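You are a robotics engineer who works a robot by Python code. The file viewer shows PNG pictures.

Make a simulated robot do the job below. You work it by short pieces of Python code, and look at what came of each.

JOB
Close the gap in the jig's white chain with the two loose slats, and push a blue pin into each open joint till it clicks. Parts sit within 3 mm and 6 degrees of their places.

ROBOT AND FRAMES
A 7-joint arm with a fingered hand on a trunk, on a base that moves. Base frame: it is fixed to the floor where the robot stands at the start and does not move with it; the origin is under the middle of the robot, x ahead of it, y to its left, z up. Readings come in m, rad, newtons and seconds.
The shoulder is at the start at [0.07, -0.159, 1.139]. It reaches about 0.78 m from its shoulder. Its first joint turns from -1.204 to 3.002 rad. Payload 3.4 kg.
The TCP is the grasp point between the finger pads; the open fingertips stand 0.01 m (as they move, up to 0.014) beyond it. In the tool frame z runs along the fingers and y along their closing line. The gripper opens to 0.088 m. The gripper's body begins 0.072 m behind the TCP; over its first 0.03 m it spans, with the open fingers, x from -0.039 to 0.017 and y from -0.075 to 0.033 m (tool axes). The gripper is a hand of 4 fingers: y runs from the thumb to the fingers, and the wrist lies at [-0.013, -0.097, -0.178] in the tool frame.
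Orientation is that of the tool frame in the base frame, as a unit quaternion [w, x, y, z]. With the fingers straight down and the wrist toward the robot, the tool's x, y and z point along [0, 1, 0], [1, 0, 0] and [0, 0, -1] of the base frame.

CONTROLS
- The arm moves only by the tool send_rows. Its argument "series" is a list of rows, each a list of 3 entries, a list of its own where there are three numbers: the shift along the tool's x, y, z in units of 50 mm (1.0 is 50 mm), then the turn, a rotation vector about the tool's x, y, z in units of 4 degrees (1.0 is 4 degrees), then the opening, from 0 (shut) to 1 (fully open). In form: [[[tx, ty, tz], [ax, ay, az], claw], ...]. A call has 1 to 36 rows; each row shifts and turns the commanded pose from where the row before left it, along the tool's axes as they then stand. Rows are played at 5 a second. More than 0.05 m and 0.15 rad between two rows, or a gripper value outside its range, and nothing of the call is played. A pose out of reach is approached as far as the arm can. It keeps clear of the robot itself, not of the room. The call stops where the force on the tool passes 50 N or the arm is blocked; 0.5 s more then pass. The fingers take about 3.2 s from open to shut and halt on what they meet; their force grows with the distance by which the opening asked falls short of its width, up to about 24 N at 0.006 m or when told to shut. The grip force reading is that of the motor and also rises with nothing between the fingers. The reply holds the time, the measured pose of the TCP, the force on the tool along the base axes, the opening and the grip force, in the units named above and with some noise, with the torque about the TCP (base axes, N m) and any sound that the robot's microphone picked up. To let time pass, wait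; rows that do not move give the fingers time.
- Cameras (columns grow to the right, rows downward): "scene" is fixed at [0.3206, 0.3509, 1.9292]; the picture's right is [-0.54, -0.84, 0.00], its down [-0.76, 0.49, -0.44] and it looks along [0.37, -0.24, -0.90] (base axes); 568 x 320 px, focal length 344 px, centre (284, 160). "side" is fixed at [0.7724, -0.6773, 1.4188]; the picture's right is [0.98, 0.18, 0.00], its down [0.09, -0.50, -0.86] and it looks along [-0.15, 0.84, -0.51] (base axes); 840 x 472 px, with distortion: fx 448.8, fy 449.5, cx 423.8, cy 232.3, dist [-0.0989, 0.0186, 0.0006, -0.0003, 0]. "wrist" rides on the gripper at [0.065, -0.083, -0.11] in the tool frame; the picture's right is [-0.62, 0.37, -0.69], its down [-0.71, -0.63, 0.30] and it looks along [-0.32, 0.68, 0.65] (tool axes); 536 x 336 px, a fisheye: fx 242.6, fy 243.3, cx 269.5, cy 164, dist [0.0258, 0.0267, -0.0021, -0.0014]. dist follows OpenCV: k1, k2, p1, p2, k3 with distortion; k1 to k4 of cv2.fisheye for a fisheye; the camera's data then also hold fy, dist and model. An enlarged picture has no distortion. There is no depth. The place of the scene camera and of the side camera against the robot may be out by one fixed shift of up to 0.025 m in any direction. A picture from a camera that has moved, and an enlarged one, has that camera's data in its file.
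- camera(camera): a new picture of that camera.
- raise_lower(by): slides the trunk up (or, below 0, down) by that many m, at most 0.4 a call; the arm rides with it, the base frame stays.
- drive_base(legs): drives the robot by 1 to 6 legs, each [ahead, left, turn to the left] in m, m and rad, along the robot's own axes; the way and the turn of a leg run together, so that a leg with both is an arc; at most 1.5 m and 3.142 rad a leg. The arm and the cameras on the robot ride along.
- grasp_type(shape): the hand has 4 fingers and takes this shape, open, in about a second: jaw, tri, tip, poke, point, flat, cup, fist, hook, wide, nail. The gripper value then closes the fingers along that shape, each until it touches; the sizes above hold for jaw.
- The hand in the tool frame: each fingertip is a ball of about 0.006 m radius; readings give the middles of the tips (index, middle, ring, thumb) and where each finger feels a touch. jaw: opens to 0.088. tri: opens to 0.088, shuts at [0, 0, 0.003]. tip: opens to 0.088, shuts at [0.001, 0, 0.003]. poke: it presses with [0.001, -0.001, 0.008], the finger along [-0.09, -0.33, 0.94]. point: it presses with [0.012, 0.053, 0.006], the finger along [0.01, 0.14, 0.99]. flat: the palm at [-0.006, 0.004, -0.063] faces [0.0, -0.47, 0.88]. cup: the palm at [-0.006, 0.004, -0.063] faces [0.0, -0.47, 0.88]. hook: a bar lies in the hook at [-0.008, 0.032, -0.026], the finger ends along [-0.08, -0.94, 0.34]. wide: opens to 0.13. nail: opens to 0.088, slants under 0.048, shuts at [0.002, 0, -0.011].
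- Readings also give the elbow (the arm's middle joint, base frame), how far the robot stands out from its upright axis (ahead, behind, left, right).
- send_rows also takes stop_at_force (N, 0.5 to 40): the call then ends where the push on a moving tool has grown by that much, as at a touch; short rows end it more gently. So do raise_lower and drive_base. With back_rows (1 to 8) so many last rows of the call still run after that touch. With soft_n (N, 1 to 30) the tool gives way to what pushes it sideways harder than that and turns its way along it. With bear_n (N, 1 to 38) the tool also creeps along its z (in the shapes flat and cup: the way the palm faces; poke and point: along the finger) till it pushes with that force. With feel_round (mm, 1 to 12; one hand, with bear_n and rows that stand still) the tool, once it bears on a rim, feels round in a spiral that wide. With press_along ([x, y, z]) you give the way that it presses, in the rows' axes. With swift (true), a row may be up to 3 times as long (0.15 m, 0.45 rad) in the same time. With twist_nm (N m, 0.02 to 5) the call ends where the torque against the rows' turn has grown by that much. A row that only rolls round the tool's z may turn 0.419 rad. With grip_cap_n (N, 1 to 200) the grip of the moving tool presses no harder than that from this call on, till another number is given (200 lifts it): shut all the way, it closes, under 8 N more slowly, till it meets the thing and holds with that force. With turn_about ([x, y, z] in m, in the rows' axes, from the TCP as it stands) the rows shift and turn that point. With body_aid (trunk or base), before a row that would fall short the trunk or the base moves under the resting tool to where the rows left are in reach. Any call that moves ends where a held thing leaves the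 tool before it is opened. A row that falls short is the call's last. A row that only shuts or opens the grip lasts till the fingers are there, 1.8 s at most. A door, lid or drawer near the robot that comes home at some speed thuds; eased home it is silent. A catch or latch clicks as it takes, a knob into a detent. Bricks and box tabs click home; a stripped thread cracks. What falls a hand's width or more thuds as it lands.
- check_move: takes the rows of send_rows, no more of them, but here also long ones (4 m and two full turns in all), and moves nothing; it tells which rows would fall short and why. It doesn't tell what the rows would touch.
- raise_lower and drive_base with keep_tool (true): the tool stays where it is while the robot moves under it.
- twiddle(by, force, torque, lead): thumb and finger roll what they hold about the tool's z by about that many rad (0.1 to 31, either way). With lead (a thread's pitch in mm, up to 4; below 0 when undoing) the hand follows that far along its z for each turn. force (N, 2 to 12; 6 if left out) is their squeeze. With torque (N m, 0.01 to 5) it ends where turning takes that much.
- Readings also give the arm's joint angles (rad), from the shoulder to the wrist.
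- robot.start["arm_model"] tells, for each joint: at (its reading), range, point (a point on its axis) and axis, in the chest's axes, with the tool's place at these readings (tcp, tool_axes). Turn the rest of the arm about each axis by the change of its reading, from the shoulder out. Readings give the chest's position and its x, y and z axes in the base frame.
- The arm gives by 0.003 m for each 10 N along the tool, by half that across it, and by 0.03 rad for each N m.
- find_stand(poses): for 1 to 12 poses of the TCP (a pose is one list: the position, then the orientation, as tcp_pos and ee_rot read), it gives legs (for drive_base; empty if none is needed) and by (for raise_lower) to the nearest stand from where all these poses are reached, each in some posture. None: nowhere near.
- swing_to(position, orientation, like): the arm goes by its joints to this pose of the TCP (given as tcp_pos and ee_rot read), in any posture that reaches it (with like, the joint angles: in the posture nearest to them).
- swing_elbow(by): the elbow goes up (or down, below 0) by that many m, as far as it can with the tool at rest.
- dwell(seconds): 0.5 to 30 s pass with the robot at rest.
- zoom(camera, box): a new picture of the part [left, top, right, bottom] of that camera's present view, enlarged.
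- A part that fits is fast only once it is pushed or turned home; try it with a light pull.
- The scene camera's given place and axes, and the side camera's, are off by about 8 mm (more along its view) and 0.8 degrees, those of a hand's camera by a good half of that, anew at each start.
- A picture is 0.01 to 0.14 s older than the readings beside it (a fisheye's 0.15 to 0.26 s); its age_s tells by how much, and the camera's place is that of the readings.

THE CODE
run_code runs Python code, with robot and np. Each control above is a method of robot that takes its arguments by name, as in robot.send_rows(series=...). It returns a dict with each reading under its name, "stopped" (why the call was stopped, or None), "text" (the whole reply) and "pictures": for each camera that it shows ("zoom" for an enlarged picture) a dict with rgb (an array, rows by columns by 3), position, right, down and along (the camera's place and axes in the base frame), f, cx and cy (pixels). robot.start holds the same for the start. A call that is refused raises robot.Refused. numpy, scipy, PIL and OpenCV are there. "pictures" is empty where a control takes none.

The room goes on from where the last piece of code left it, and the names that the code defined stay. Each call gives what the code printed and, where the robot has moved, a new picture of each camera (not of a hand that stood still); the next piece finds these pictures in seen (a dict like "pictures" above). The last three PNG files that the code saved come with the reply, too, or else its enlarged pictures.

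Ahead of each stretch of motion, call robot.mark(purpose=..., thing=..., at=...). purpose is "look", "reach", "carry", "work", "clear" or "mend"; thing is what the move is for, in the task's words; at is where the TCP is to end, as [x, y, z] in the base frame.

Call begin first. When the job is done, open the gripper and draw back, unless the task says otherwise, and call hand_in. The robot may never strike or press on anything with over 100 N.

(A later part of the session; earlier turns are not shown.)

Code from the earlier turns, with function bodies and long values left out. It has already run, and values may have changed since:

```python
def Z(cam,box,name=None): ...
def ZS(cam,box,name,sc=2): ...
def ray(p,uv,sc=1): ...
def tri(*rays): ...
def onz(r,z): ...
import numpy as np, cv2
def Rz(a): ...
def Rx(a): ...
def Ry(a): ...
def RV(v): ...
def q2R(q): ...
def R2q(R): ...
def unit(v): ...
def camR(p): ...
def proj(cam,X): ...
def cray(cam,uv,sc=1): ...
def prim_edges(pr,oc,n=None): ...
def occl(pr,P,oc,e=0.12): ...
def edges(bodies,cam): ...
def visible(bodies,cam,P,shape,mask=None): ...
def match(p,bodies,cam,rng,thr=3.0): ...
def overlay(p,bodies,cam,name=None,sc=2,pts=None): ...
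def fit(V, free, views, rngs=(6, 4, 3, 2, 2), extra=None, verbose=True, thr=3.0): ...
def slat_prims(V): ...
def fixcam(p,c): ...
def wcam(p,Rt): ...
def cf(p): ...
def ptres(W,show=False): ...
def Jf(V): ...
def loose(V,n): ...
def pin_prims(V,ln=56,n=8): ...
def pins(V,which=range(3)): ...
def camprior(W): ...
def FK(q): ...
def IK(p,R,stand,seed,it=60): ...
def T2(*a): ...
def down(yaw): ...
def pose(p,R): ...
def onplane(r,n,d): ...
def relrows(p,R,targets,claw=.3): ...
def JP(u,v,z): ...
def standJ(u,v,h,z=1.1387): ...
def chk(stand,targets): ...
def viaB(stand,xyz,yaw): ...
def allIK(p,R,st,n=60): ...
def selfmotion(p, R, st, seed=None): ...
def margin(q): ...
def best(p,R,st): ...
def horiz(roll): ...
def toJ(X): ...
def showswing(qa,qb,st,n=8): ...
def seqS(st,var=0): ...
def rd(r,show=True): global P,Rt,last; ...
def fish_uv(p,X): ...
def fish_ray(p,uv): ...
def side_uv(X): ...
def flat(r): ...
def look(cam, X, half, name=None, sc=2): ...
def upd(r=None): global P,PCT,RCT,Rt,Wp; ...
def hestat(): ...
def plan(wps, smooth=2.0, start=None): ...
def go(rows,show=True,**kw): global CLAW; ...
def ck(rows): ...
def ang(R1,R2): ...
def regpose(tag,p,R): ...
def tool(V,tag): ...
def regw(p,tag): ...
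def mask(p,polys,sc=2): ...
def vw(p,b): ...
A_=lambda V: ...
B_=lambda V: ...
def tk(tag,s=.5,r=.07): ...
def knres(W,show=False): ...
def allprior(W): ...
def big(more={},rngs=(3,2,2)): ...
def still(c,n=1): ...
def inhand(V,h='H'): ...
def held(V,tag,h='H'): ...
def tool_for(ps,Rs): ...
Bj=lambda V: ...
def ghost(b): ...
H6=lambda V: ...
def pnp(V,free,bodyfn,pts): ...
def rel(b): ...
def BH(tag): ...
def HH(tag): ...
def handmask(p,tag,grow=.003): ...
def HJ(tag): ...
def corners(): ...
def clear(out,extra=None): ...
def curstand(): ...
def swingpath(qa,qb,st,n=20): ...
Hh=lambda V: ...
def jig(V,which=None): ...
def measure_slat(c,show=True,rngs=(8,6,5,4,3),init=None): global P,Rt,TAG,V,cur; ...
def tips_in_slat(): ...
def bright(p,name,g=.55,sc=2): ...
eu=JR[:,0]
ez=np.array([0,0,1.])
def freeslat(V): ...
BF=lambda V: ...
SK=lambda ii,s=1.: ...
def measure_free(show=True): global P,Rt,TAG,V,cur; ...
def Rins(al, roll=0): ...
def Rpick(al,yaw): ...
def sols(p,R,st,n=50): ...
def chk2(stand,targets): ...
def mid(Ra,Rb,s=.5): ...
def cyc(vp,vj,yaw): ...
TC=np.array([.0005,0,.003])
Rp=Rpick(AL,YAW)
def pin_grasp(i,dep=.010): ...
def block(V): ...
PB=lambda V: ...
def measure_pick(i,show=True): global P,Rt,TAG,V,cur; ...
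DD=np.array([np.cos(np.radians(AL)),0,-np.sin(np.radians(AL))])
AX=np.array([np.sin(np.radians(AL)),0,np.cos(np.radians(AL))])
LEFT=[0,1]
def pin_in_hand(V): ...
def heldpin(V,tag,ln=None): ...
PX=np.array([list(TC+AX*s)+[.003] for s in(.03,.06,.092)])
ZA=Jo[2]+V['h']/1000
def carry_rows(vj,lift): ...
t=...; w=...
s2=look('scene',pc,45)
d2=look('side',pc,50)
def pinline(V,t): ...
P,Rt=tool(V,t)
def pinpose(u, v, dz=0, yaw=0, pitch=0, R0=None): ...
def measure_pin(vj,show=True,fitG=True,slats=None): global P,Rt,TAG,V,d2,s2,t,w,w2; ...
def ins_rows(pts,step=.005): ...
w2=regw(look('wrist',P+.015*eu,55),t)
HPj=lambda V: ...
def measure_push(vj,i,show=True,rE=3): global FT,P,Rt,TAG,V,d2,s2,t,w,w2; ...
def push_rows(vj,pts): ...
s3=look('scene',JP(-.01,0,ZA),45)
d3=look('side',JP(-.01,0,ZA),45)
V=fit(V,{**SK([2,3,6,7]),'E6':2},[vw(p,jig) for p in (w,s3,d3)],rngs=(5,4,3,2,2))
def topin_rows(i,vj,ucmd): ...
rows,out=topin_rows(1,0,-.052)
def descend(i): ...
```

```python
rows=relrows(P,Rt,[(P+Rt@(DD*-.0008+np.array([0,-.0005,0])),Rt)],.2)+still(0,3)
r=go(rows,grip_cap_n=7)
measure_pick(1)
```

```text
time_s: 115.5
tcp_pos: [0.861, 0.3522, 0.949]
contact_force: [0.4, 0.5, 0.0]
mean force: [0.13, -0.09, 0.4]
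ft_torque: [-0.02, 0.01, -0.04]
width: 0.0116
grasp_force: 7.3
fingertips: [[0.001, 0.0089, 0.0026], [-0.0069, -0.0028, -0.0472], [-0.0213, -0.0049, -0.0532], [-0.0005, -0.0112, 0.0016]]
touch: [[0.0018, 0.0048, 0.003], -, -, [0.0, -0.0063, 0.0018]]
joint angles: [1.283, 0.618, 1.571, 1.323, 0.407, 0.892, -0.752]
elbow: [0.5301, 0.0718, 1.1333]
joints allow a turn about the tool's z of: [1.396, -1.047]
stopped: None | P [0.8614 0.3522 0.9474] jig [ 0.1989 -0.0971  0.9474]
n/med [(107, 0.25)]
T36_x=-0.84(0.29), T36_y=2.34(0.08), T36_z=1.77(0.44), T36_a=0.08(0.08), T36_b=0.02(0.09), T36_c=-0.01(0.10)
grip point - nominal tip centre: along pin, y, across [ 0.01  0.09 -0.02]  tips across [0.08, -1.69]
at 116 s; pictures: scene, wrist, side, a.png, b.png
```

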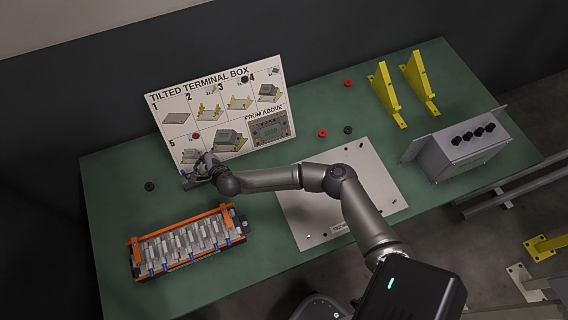

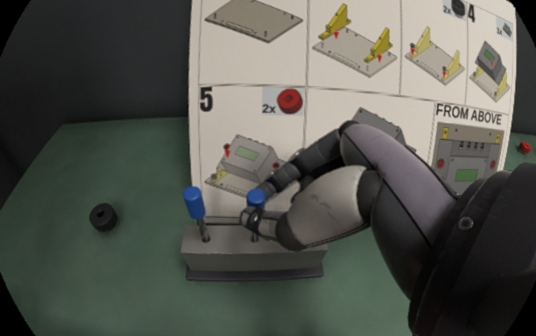

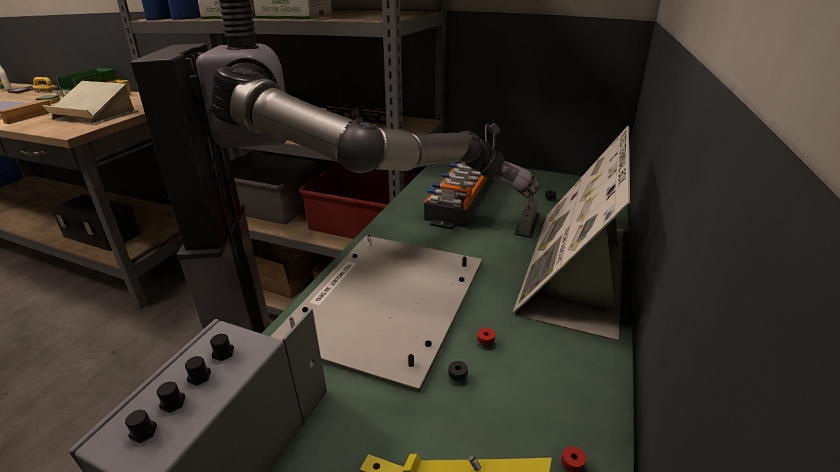

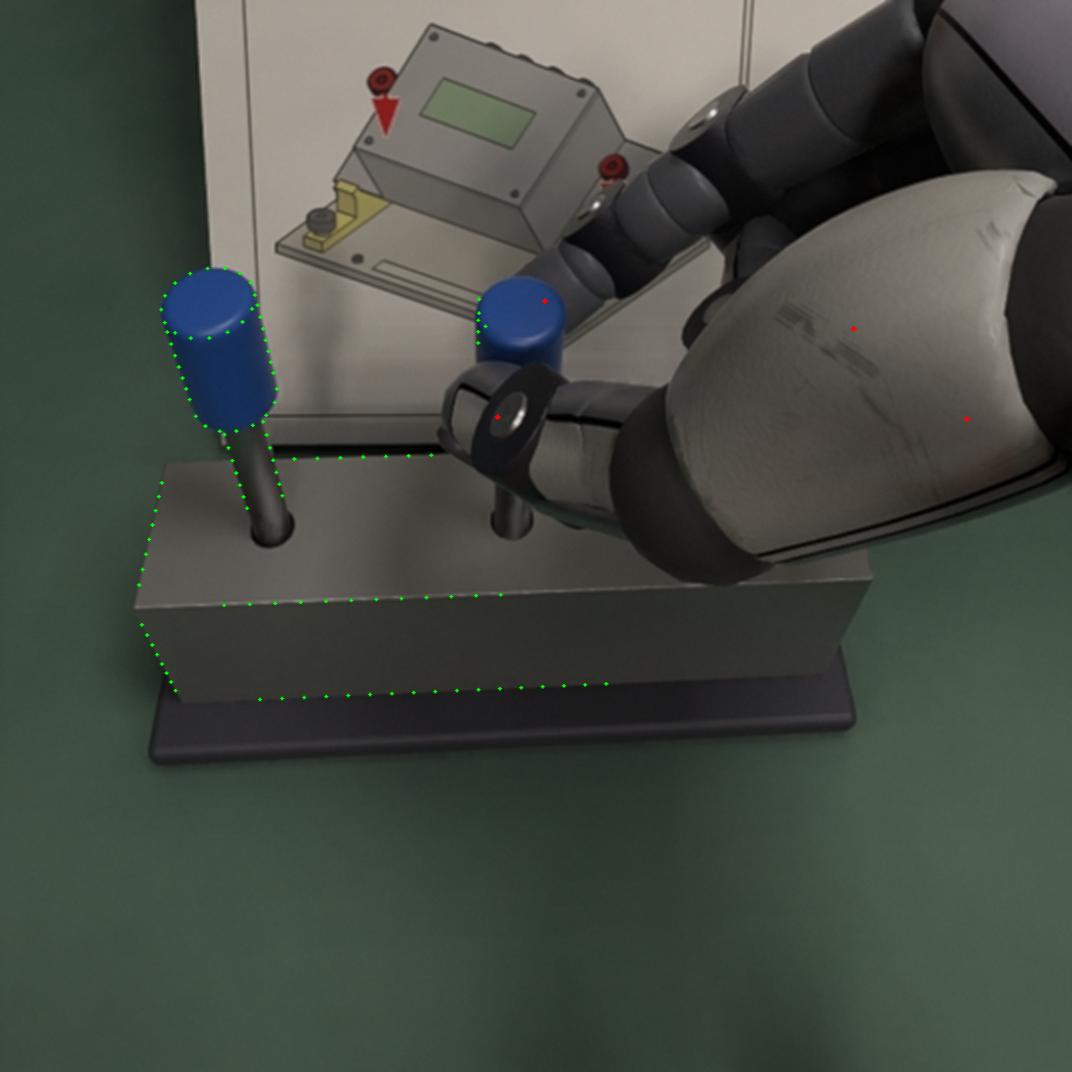

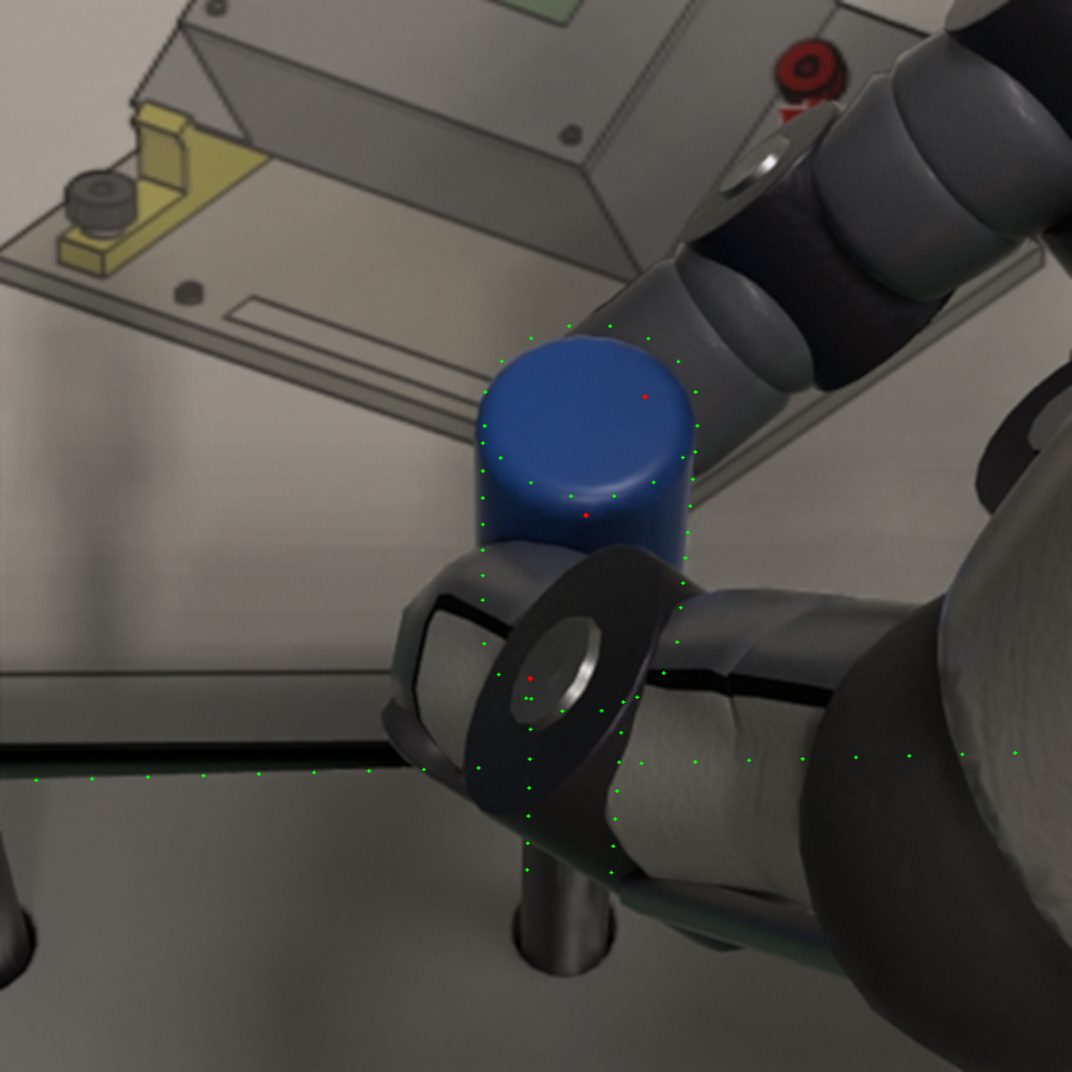

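```python
LEFT=[0]
Ri2=Rins(-42.5)
def carry_rows(vj,lift):
    hov=JP(-.152,vj,ZA+.020)-Ri2@TC; v0=toJ(P)[1]
    return plan([(P+lift*ez,Rt,0,.010),(JP(.15,v0+.005,1.05),mid(Rt,Ri2,.15),0,.025,.1),(JP(.03,(v0+vj)/2,1.06),mid(Rt,Ri2,.55),0,.03,.1),(JP(-.10,vj-.005,1.02),mid(Rt,Ri2,.9),0,.03,.1),(hov,Ri2,0,.022,.08)])
rows,out=carry_rows(-.0381,.056)
ok=ck(rows); clear(out,PX)
print([toJ(p+R@(TC+AX*.09)).round(3).tolist() for p,R,c in out])
if ok:
    robot.mark(purpose='carry',thing='second blue pin',at=[float(x) for x in out[-1][0]])
    r=go(rows+still(0,2))
    V.update(Ga=-10.5,Gy=-.5,Gc=-.5,Gp=3.,Gq=-1.)
    measure_pin(-.0381,fitG=False)
```

```text
34 rows: every row is in reach
{'card': (0.031, 0), 'pins': (-0.007, 0), 'clamp': (0.051, 0), 'shelf': (0.107, 33), 'table': (0.003, 0), 'wall': (0.21, 0)}
[[0.199, -0.092, 0.86], [0.199, -0.092, 0.867], [0.199, -0.092, 0.877], [0.199, -0.092, 0.887], [0.199, -0.092, 0.897], [0.198, -0.093, 0.907], [0.194, -0.094, 0.918], [0.186, -0.098, 0.93], [0.177, -0.102, 0.944], [0.169, -0.106, 0.956], [0.161, -0.108, 0.963], [0.153, -0.11, 0.967], [0.146, -0.112, 0.971], [0.139, -0.112, 0.975], [0.131, -0.113, 0.98], [0.124, -0.112, 0.985], [0.117, -0.111, 0.99], [0.109, -0.11, 0.996], [0.102, -0.108, 1.002], [0.093, -0.105, 1.006], [0.083, -0.101, 1.008], [0.072, -0.097, 1.009], [0.06, -0.092, 1.009], [0.048, -0.086, 1.01], [0.035, -0.08, 1.011], [0.023, -0.074, 1.011], [0.009, -0.066, 1.011], [-0.004, -0.059, 1.01], [-0.017, -0.054, 1.0], [-0.028, -0.05, 0.985], [-0.039, -0.046, 0.969], [-0.051, -0.042, 0.952], [-0.059, -0.039, 0.94], [-0.062, -0.038, 0.936]]
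time_s: 123.3
tcp_pos: [0.5255, 0.4728, 0.9344]
contact_force: [0.9, -0.5, 0.3]
mean force: [-0.15, 0.21, -0.39]
ft_torque: [0.04, 0.0, 0.01]
width: 0.0116
grasp_force: 7.2
fingertips: [[0.001, 0.0089, 0.0026], [-0.0075, -0.002, -0.0497], [-0.0211, -0.0039, -0.0549], [-0.0005, -0.0112, 0.0016]]
touch: [[0.0003, 0.005, 0.0031], -, -, [0.0003, -0.0063, 0.0021]]
joint angles: [1.674, 0.154, 0.995, 2.15, 0.333, 1.405, -2.128]
elbow: [0.5383, 0.2002, 1.215]
joints allow a turn about the tool's z of: [0.873, -0.873]
stopped: None | P [0.5253 0.4727 0.9337] jig [-0.1536 -0.0402  0.9337]
n/med [(510, 0.48)]
T37_x=0.89(0.26), T37_y=2.37(0.13), T37_z=2.12(0.15), T37_a=0.11(0.05), T37_b=0.14(0.05), T37_c=-0.09(0.05)
head end u,v,dz [-161.76  -38.04   21.04]  tip [-62.25 -39.92  19.76]  yaw,pitch [-1.08 -0.73]
at 123 s; pictures: scene, wrist, side, ow.png, os.png, od.png
```

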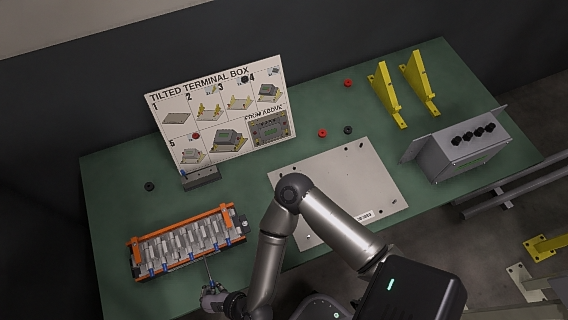

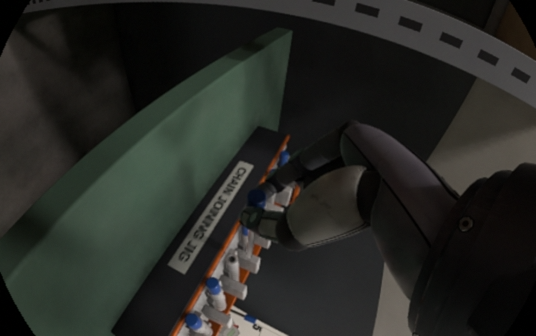

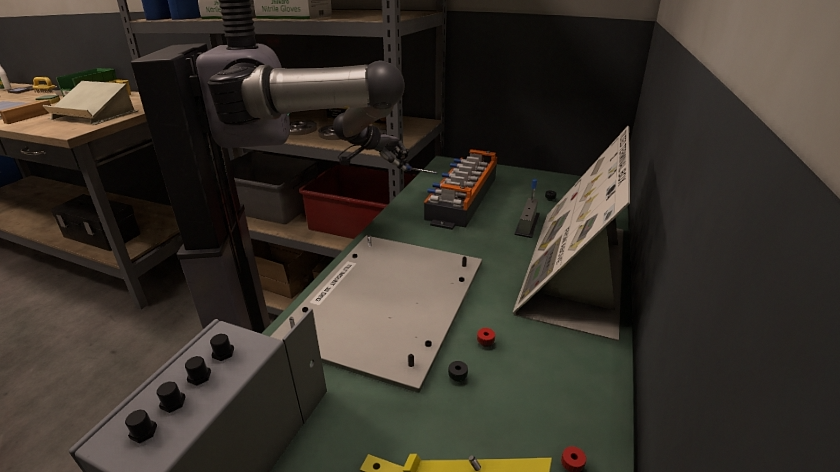

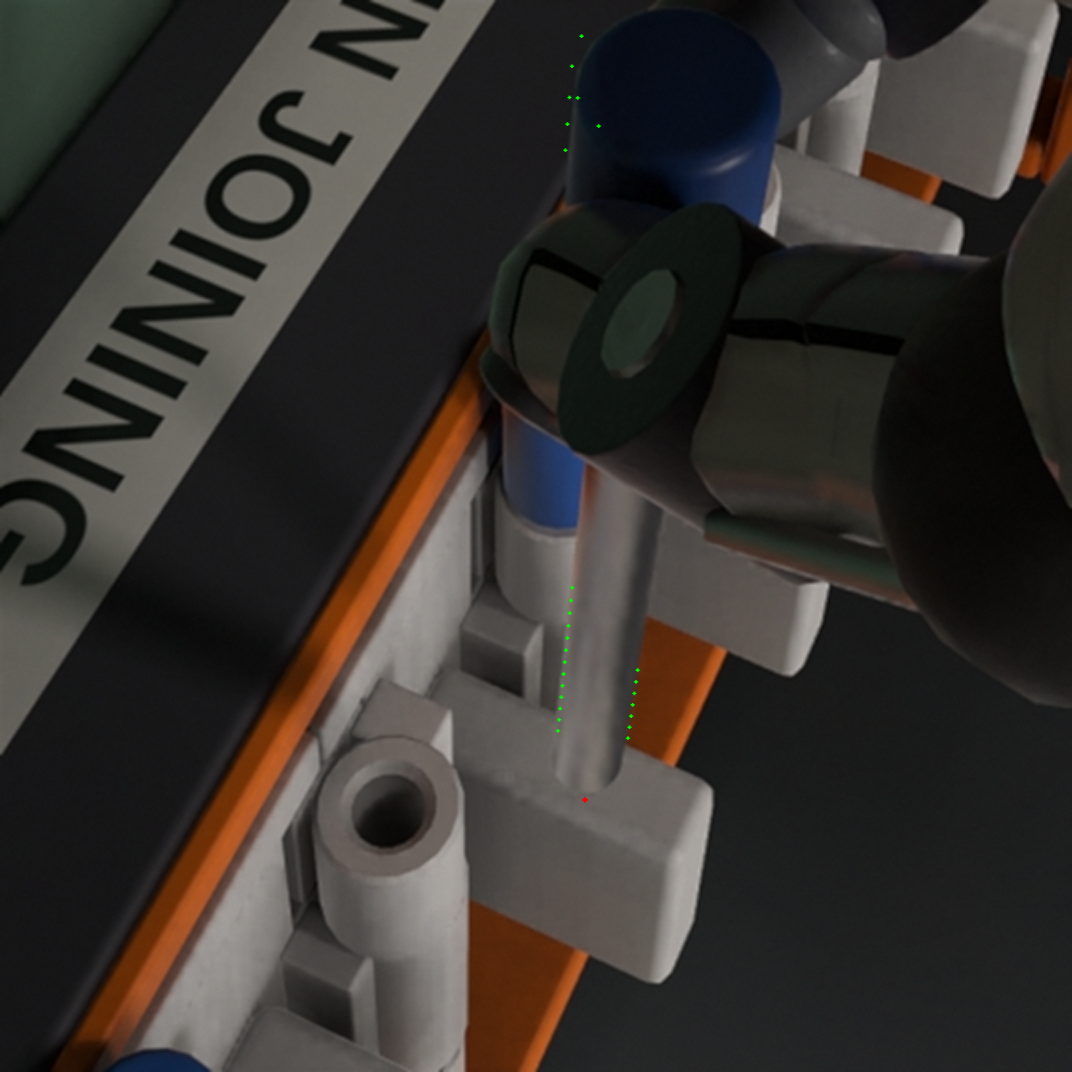

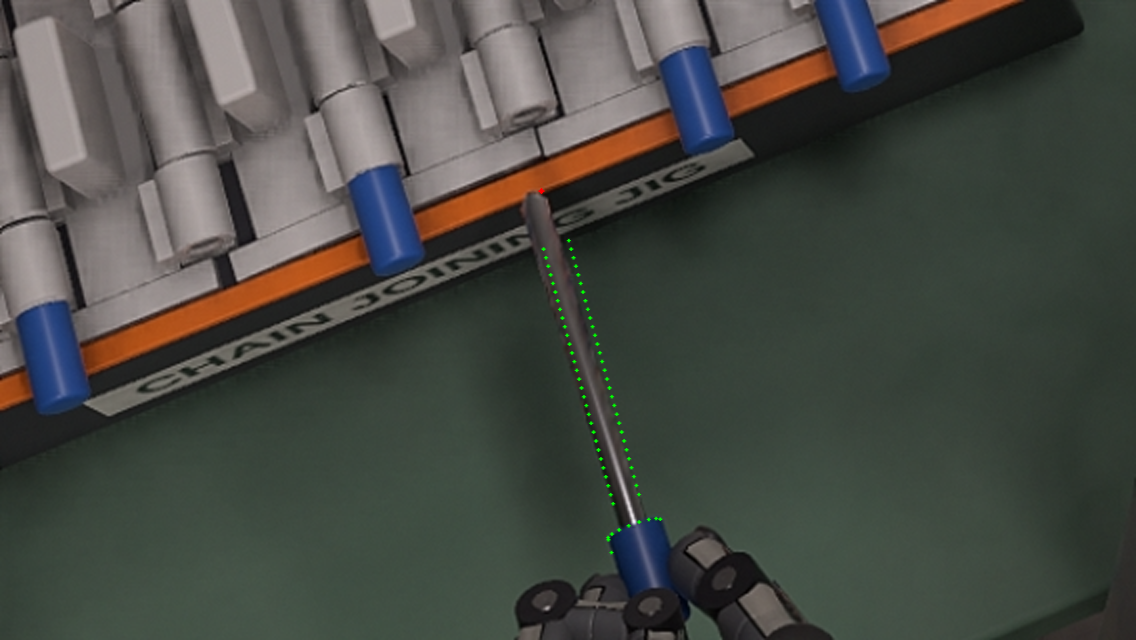

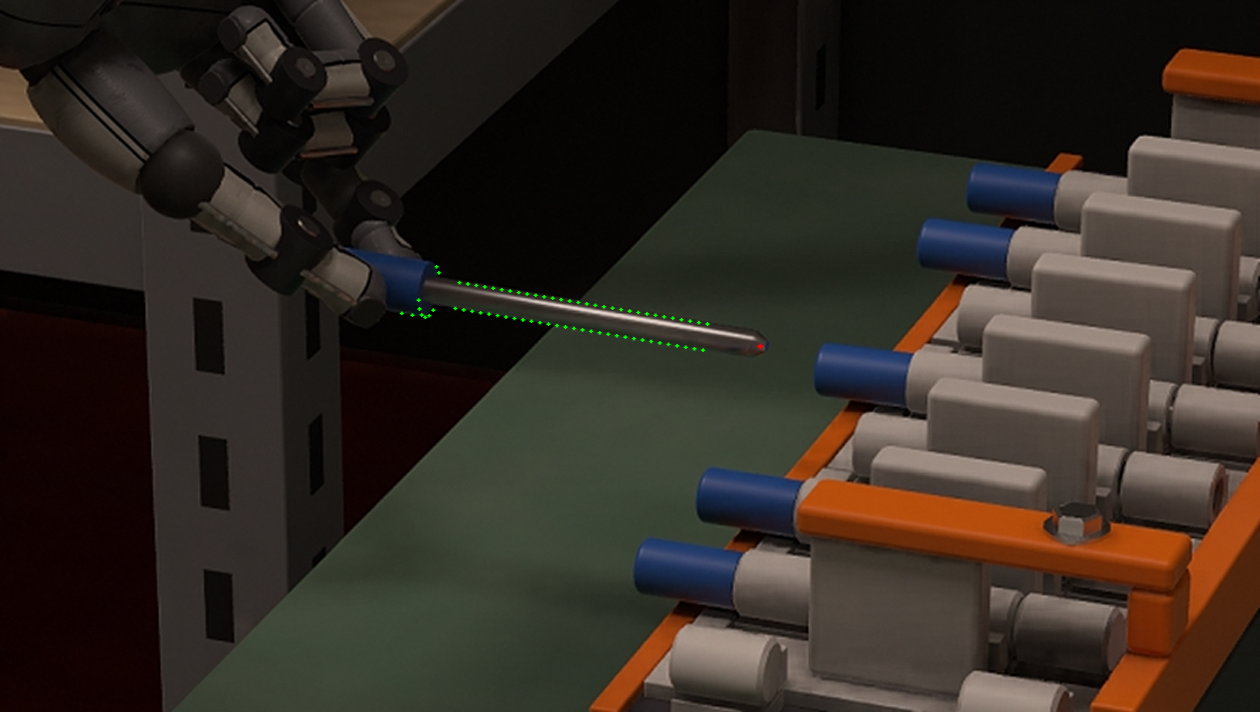

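```python
def refit_slats(extra={}):
    global V,s3,d3,P,Rt
    s3=look('scene',JP(-.01,0,ZA),45); d3=look('side',JP(-.01,0,ZA),45); handmask(s3,t); handmask(d3,t)
    B=lambda V:[ghost(heldpin(V,t,V['PL']))]+jig(V)
    V=fit(V,SK([6,7]),[vw(p,B) for p in (s3,d3)],rngs=(6,5,4,3,2))
    V=fit(V,{**SK([6,7]),**tk(t,2,.3),**extra},[vw(p,B) for p in (w,s3,d3)],rngs=(5,4,3,2,2)); P,Rt=tool(V,t)
def refit_pin():
    global V
    V=fit(V,{'Ga':1,'Gy':.7,'Gc':.7,'Gp':1.5,'Gq':1.5},[vw(p,lambda V:[heldpin(V,t)]+[ghost(b) for b in jig(V)]) for p in (w2,s2,d2)],rngs=(5,4,3,2,2))
    return pinline(V,t)
V['S6y']=-.8; V['S7y']=-.8; V['Gq']=.2
refit_slats({'E6':2}); tip=refit_pin()
X,e=T2((s2,(534,193),2),(d2,(767,345),1.5)); print((toJ(X)-[0,0,ZA])*1000,e)
overlay(w,jig(V),cf(w)(V),'ow.png',2); overlay(s3,jig(V),cf(s3)(V),'os.png',2); overlay(w2,[heldpin(V,t)],cf(w2)(V),'od.png',2,pts=[tip])
```

```text
n/med [(1430, 0.25), (1064, 0.5)]
S6x=0.48(0.04), S6y=-0.85(0.05), S6t=1.75(0.08), S7x=0.95(0.04), S7y=-0.83(0.05), S7t=0.21(0.08)
n/med [(536, 0.28), (1429, 0.25), (1068, 0.5)]
S6x=0.50(0.04), S6y=-0.85(0.05), S6t=1.79(0.08), S7x=0.95(0.04), S7y=-0.85(0.05), S7t=0.19(0.07), T37_x=1.09(0.22), T37_y=2.36(0.12), T37_z=2.03(0.13), T37_a=0.05(0.05), T37_b=0.15(0.05), T37_c=-0.08(0.05), E6=-0.20(0.11)
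n/med [(21, 0.71), (62, 0.26), (56, 0.27)]
Ga=-10.91(0.14), Gy=-1.01(0.15), Gc=-0.08(0.09), Gp=3.85(0.10), Gq=1.03(0.20)
head end u,v,dz [-161.98  -38.9    21.53]  tip [-62.5  -37.27  18.75]  yaw,pitch [ 0.94 -1.6 ]
[-61.6485 -38.0379  19.1825] [0.4, 0.4]
at 123 s; pictures: ow.png, os.png, od.png
```

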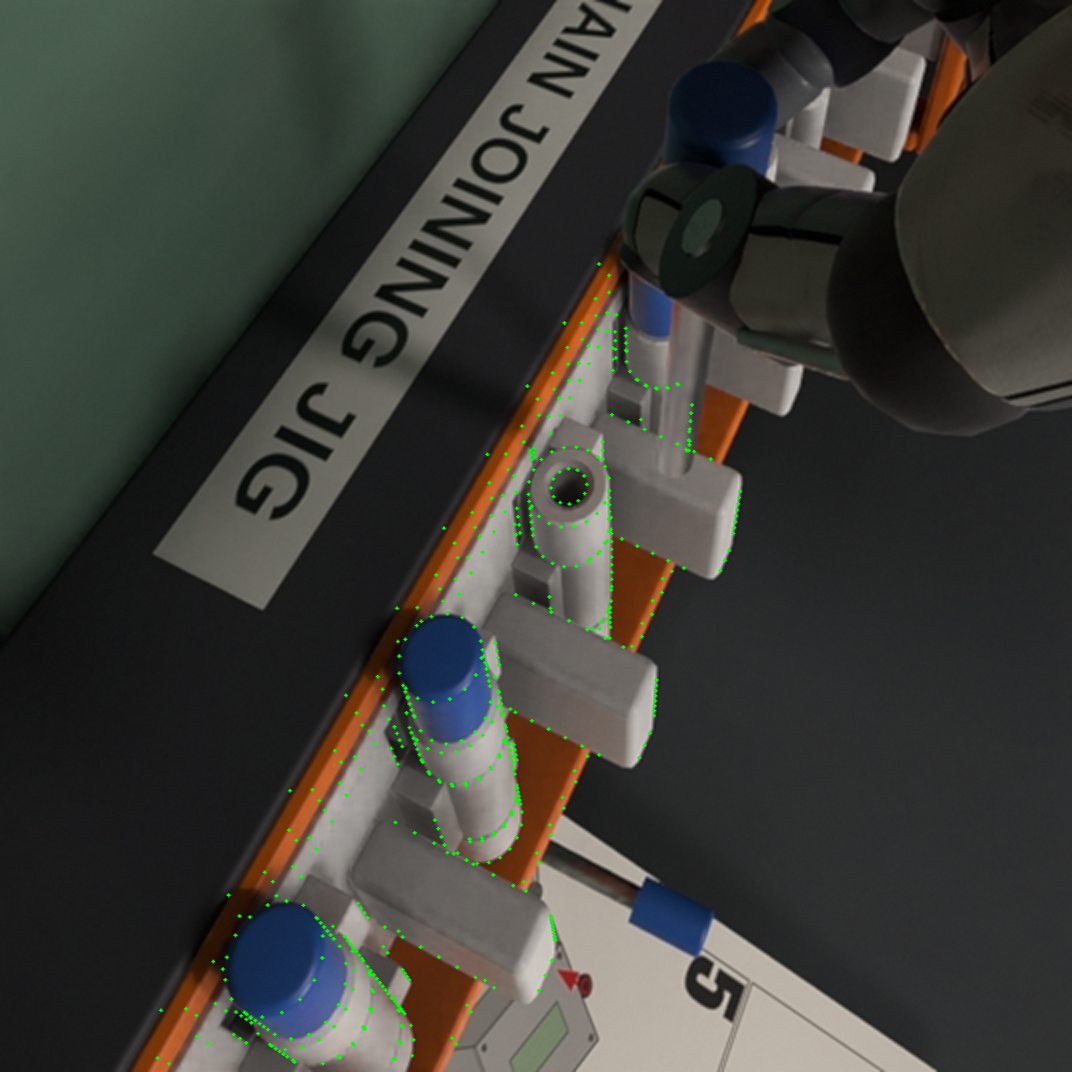

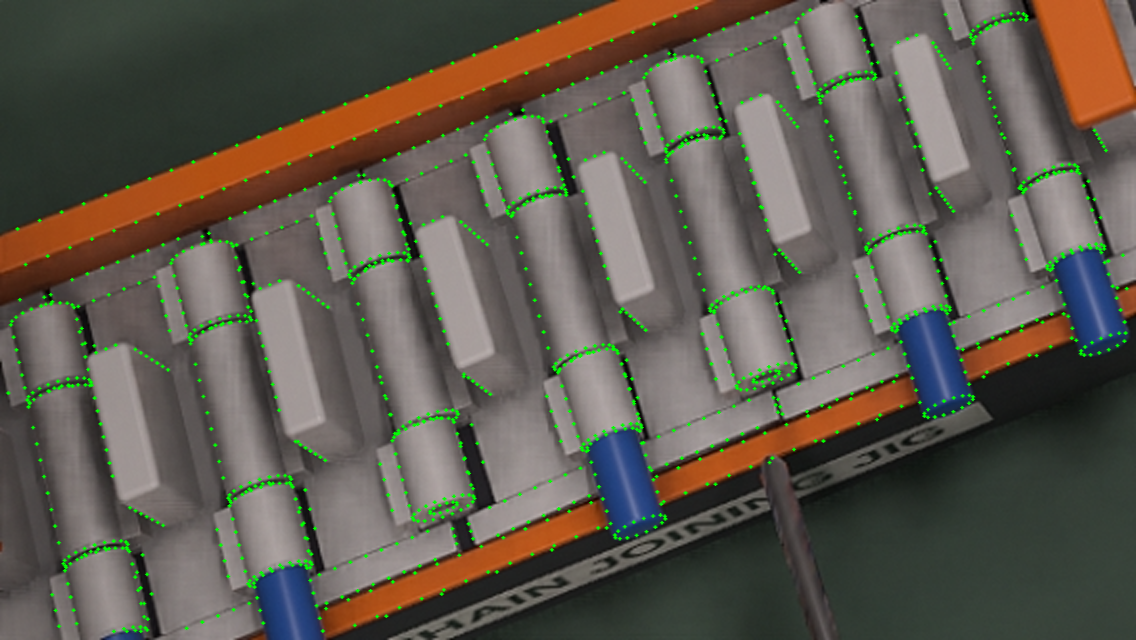

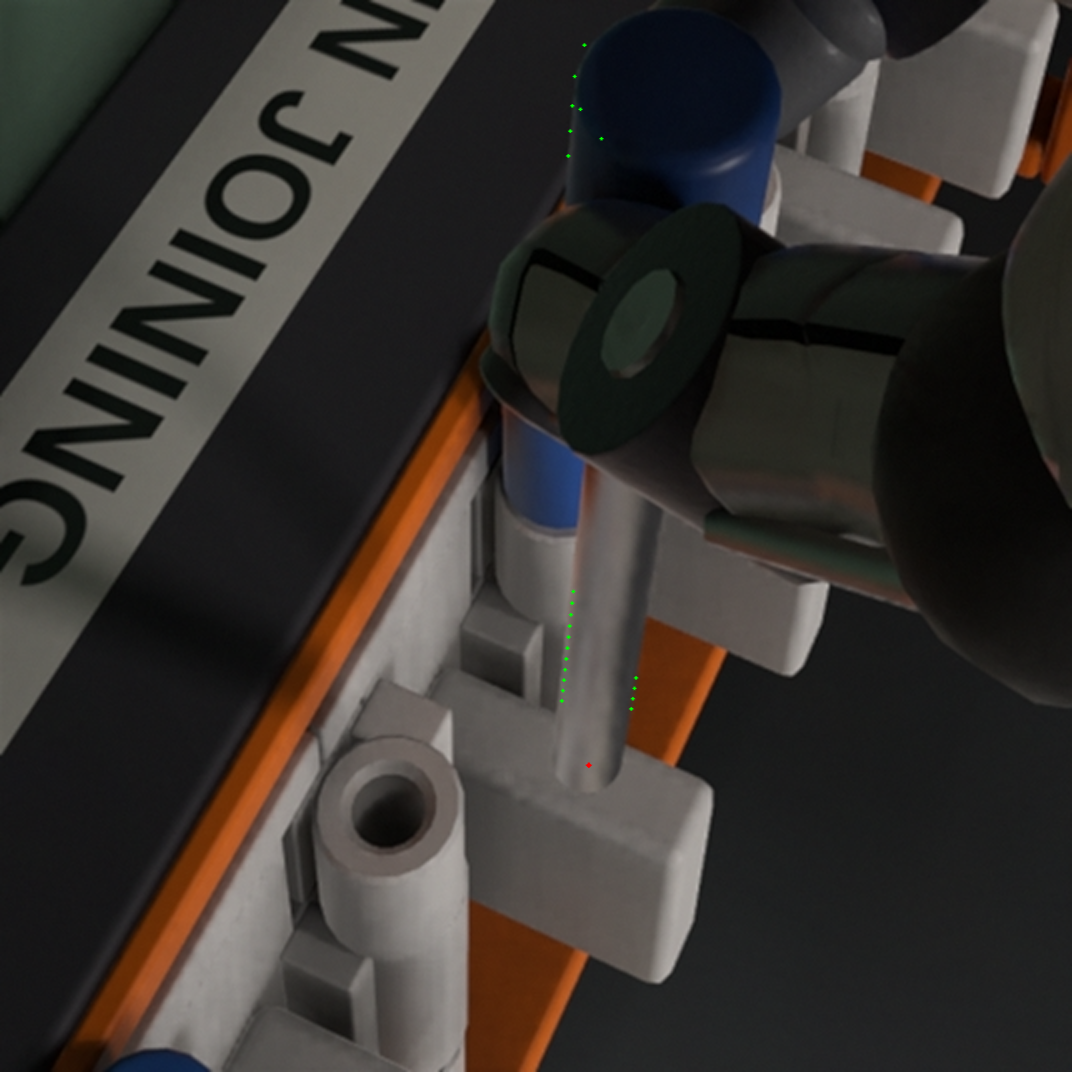

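```python
V['Gq']=.85
def approach(v):
    p1,R1=pinpose(-.049,v,.002); p2,R2=pinpose(-.0425,v,0.0002)
    rows,out=plan([(p1,R1,0,.009,.03),(p2,R2,0,.005)]); return go(rows+still(0,2))
r=approach(-.0389)
measure_pin(-.0381)
```

```text
time_s: 125.0
tcp_pos: [0.5425, 0.4678, 0.9115]
contact_force: [0.0, -0.1, -0.1]
mean force: [0.23, -0.18, -0.32]
ft_torque: [-0.01, -0.02, 0.0]
width: 0.0116
grasp_force: 6.6
fingertips: [[0.001, 0.0089, 0.0026], [-0.0075, -0.002, -0.0497], [-0.0211, -0.0039, -0.0549], [-0.0005, -0.0112, 0.0016]]
touch: [[0.0012, 0.0042, 0.0029], -, -, [0.0001, -0.006, 0.0013]]
joint angles: [1.627, 0.161, 0.934, 2.086, 0.244, 1.381, -2.112]
elbow: [0.5416, 0.1962, 1.2049]
joints allow a turn about the tool's z of: [0.873, -0.873]
stopped: None | P [0.5447 0.4676 0.9111] jig [-0.1336 -0.0417  0.9111]
n/med [(364, 0.31)]
T38_x=1.07(0.34), T38_y=2.55(0.12), T38_z=2.14(0.12), T38_a=0.11(0.06), T38_b=0.25(0.05), T38_c=0.14(0.06)
n/med [(20, 0.67), (63, 0.45), (67, 0.26)]
Ga=-11.47(0.14), Gy=-1.11(0.16), Gc=-0.02(0.10), Gp=4.03(0.12), Gq=0.83(0.21)
head end u,v,dz [-142.54  -40.19   -1.07]  tip [-43.   -39.66  -1.07]  yaw,pitch [0.3 0. ]
at 125 s; pictures: scene, wrist, side, ow.png, os.png, od.png
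```

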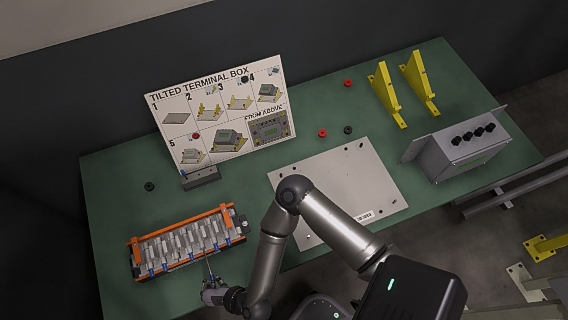

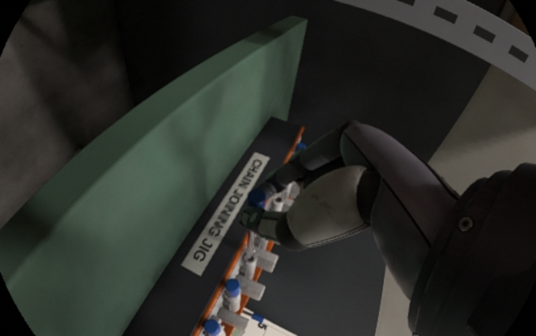

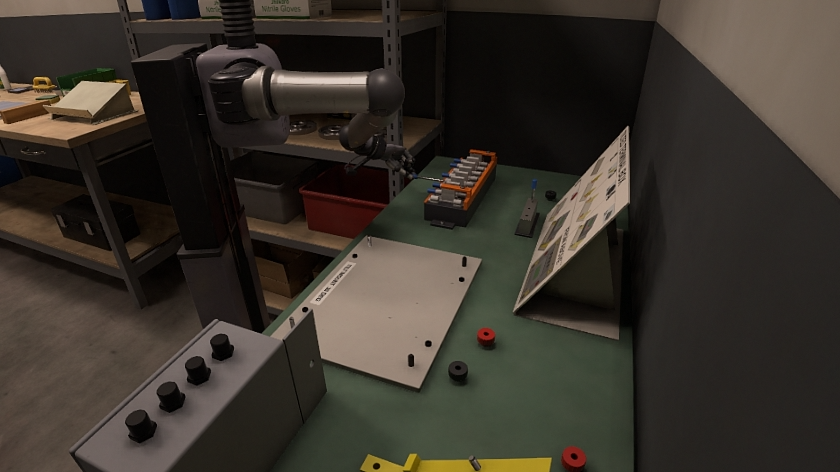

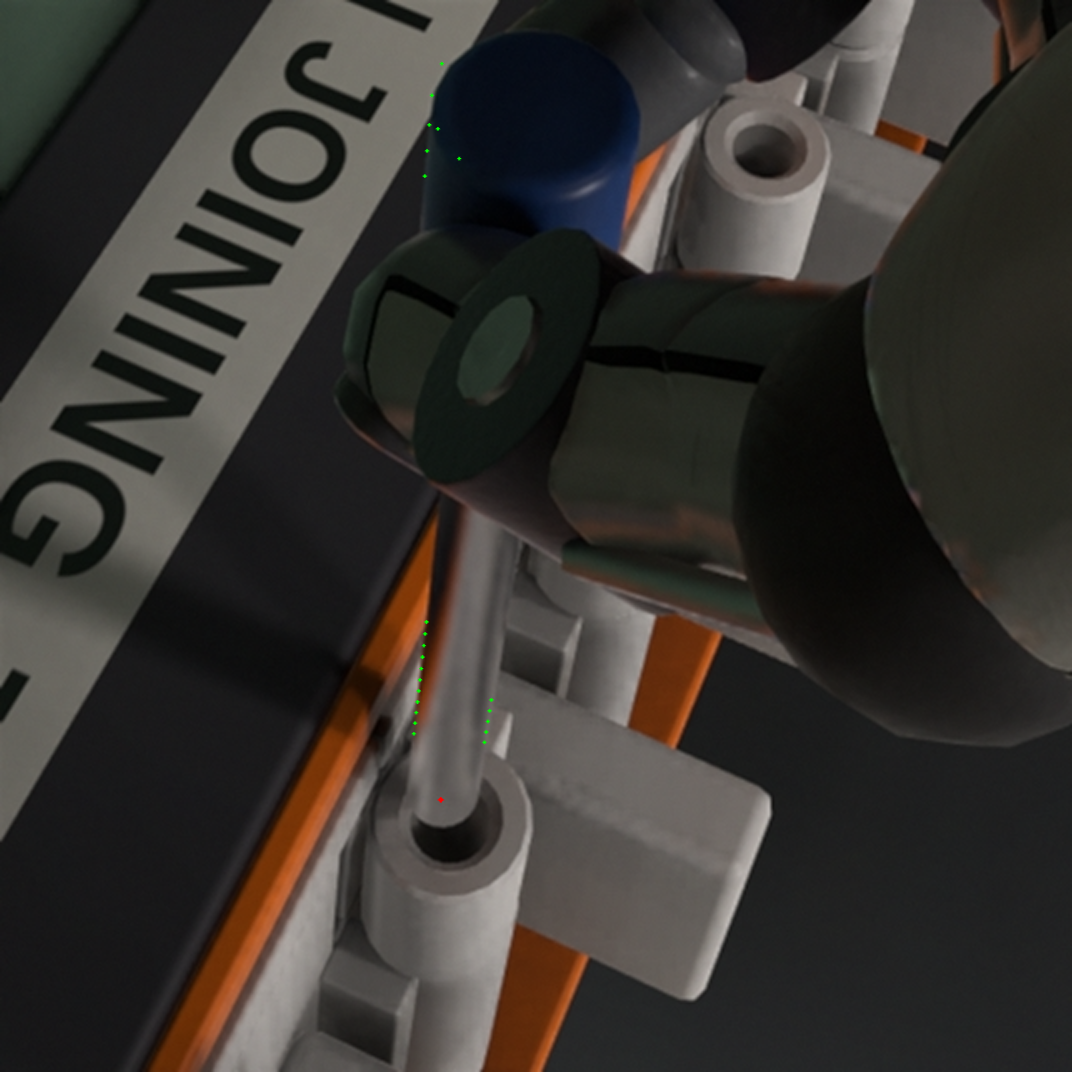

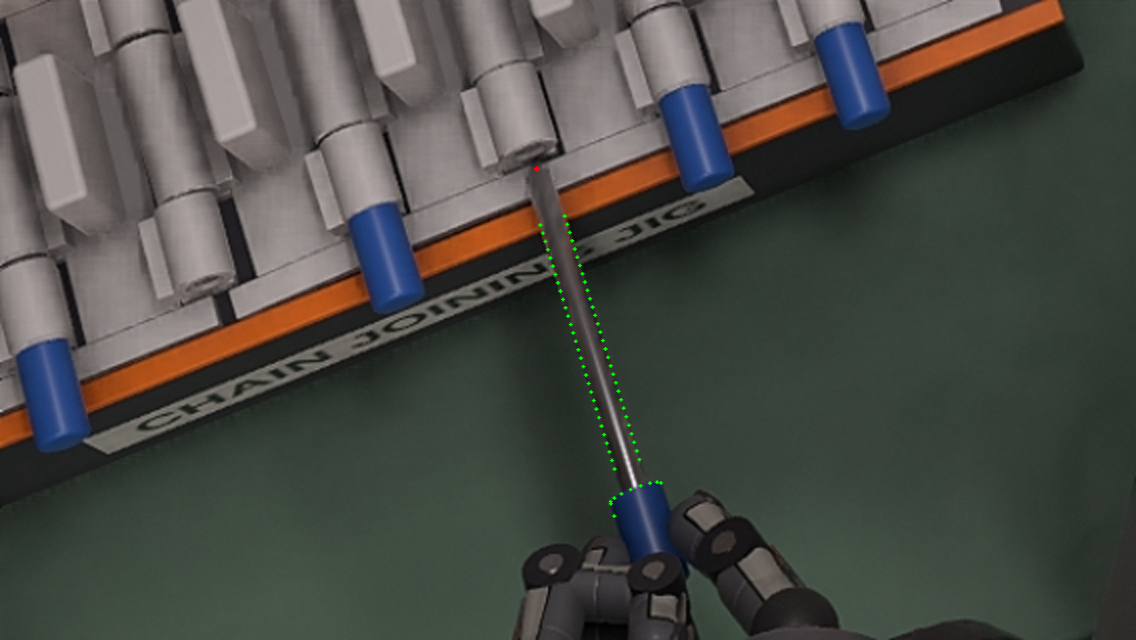

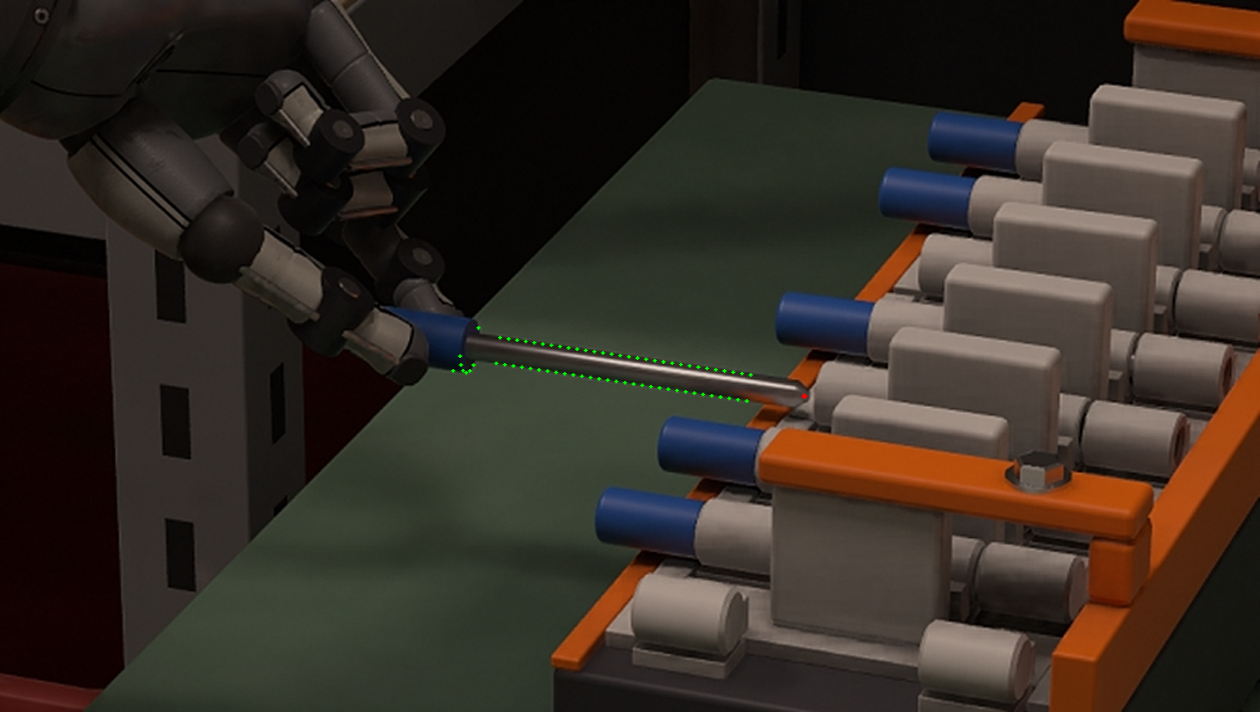

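```python
rows,tg=ins_rows([(-.038,-.0392,-.0006),(-.023,-.0386,-.0006),(.002,-.0385,-.0008)])
robot.mark(purpose='work',thing='second blue pin, into the right joint',at=[float(x) for x in tg[-1][0]])
r=go(rows+still(0,1),stop_at_force=5)
measure_pin(-.0381,show=False,fitG=False)
refit_slats()
w2=regw(look('wrist',P+.015*eu,55),t); handmask(w2,t,-.001)
V=fit(V,{'Ga':3,'Gy':1,'Gc':2,'Gp':2,'Gq':2},[vw(p,HPj) for p in (w2,s2,d2)],rngs=(8,6,5,4,3,2,2)); pinline(V,t)
for p,n,sc in((w2,'ow.png',2),(s2,'os.png',2),(d2,'od.png',1.5)):
    p.pop('mask',None); overlay(p,HPj(V),cf(p)(V),n,sc)
```

```text
time_s: 127.3
tcp_pos: [0.5874, 0.461, 0.9133]
contact_force: [-4.3, 0.3, 0.7]
ft_torque: [0.03, 0.03, 0.05]
width: 0.0116
grasp_force: 7.0
fingertips: [[0.001, 0.0089, 0.0026], [-0.0075, -0.002, -0.0497], [-0.0211, -0.0039, -0.0549], [0.0018, -0.0116, 0.0021]]
touch: [[0.0009, 0.0053, 0.0032], -, -, [0.0011, -0.006, 0.0016]]
joint angles: [1.676, 0.229, 0.902, 2.019, 0.241, 1.234, -2.128]
elbow: [0.5396, 0.178, 1.2152]
joints allow a turn about the tool's z of: [1.92, -0.873]
stopped: None | P [0.5867 0.4612 0.914 ] jig [-0.0911 -0.0404  0.914 ]
n/med [(202, 0.51)]
T39_x=3.74(0.60), T39_y=2.85(0.13), T39_z=0.92(0.14), T39_a=0.15(0.10), T39_b=0.28(0.07), T39_c=0.45(0.11)
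head end u,v,dz [-97.53 -38.03   0.54]  tip [  2.01 -37.74   0.17]  yaw,pitch [ 0.17 -0.21]
n/med [(1411, 0.25), (1053, 0.5)]
S6x=0.51(0.04), S6y=-0.74(0.05), S6t=1.69(0.07), S7x=1.00(0.04), S7y=-0.64(0.05), S7t=0.05(0.09)
n/med [(203, 0.51), (1411, 0.25), (1054, 0.5)]
S6x=0.50(0.04), S6y=-0.74(0.05), S6t=1.70(0.07), S7x=0.99(0.04), S7y=-0.65(0.05), S7t=0.07(0.09), T39_x=3.42(0.59), T39_y=2.62(0.14), T39_z=1.04(0.15), T39_a=0.20(0.10), T39_b=0.35(0.07), T39_c=0.68(0.12)
n/med [(6, 0.63), (70, 0.42), (62, 1.25)]
Ga=-13.67(0.14), Gy=-1.14(0.18), Gc=-0.45(0.10), Gp=5.79(0.24), Gq=0.65(0.37)
head end u,v,dz [-99.96 -38.34   0.68]  tip [ -0.49 -37.97  -2.88]  yaw,pitch [ 0.22 -2.05]
at 127 s; pictures: scene, wrist, side, ow.png, os.png, od.png
```

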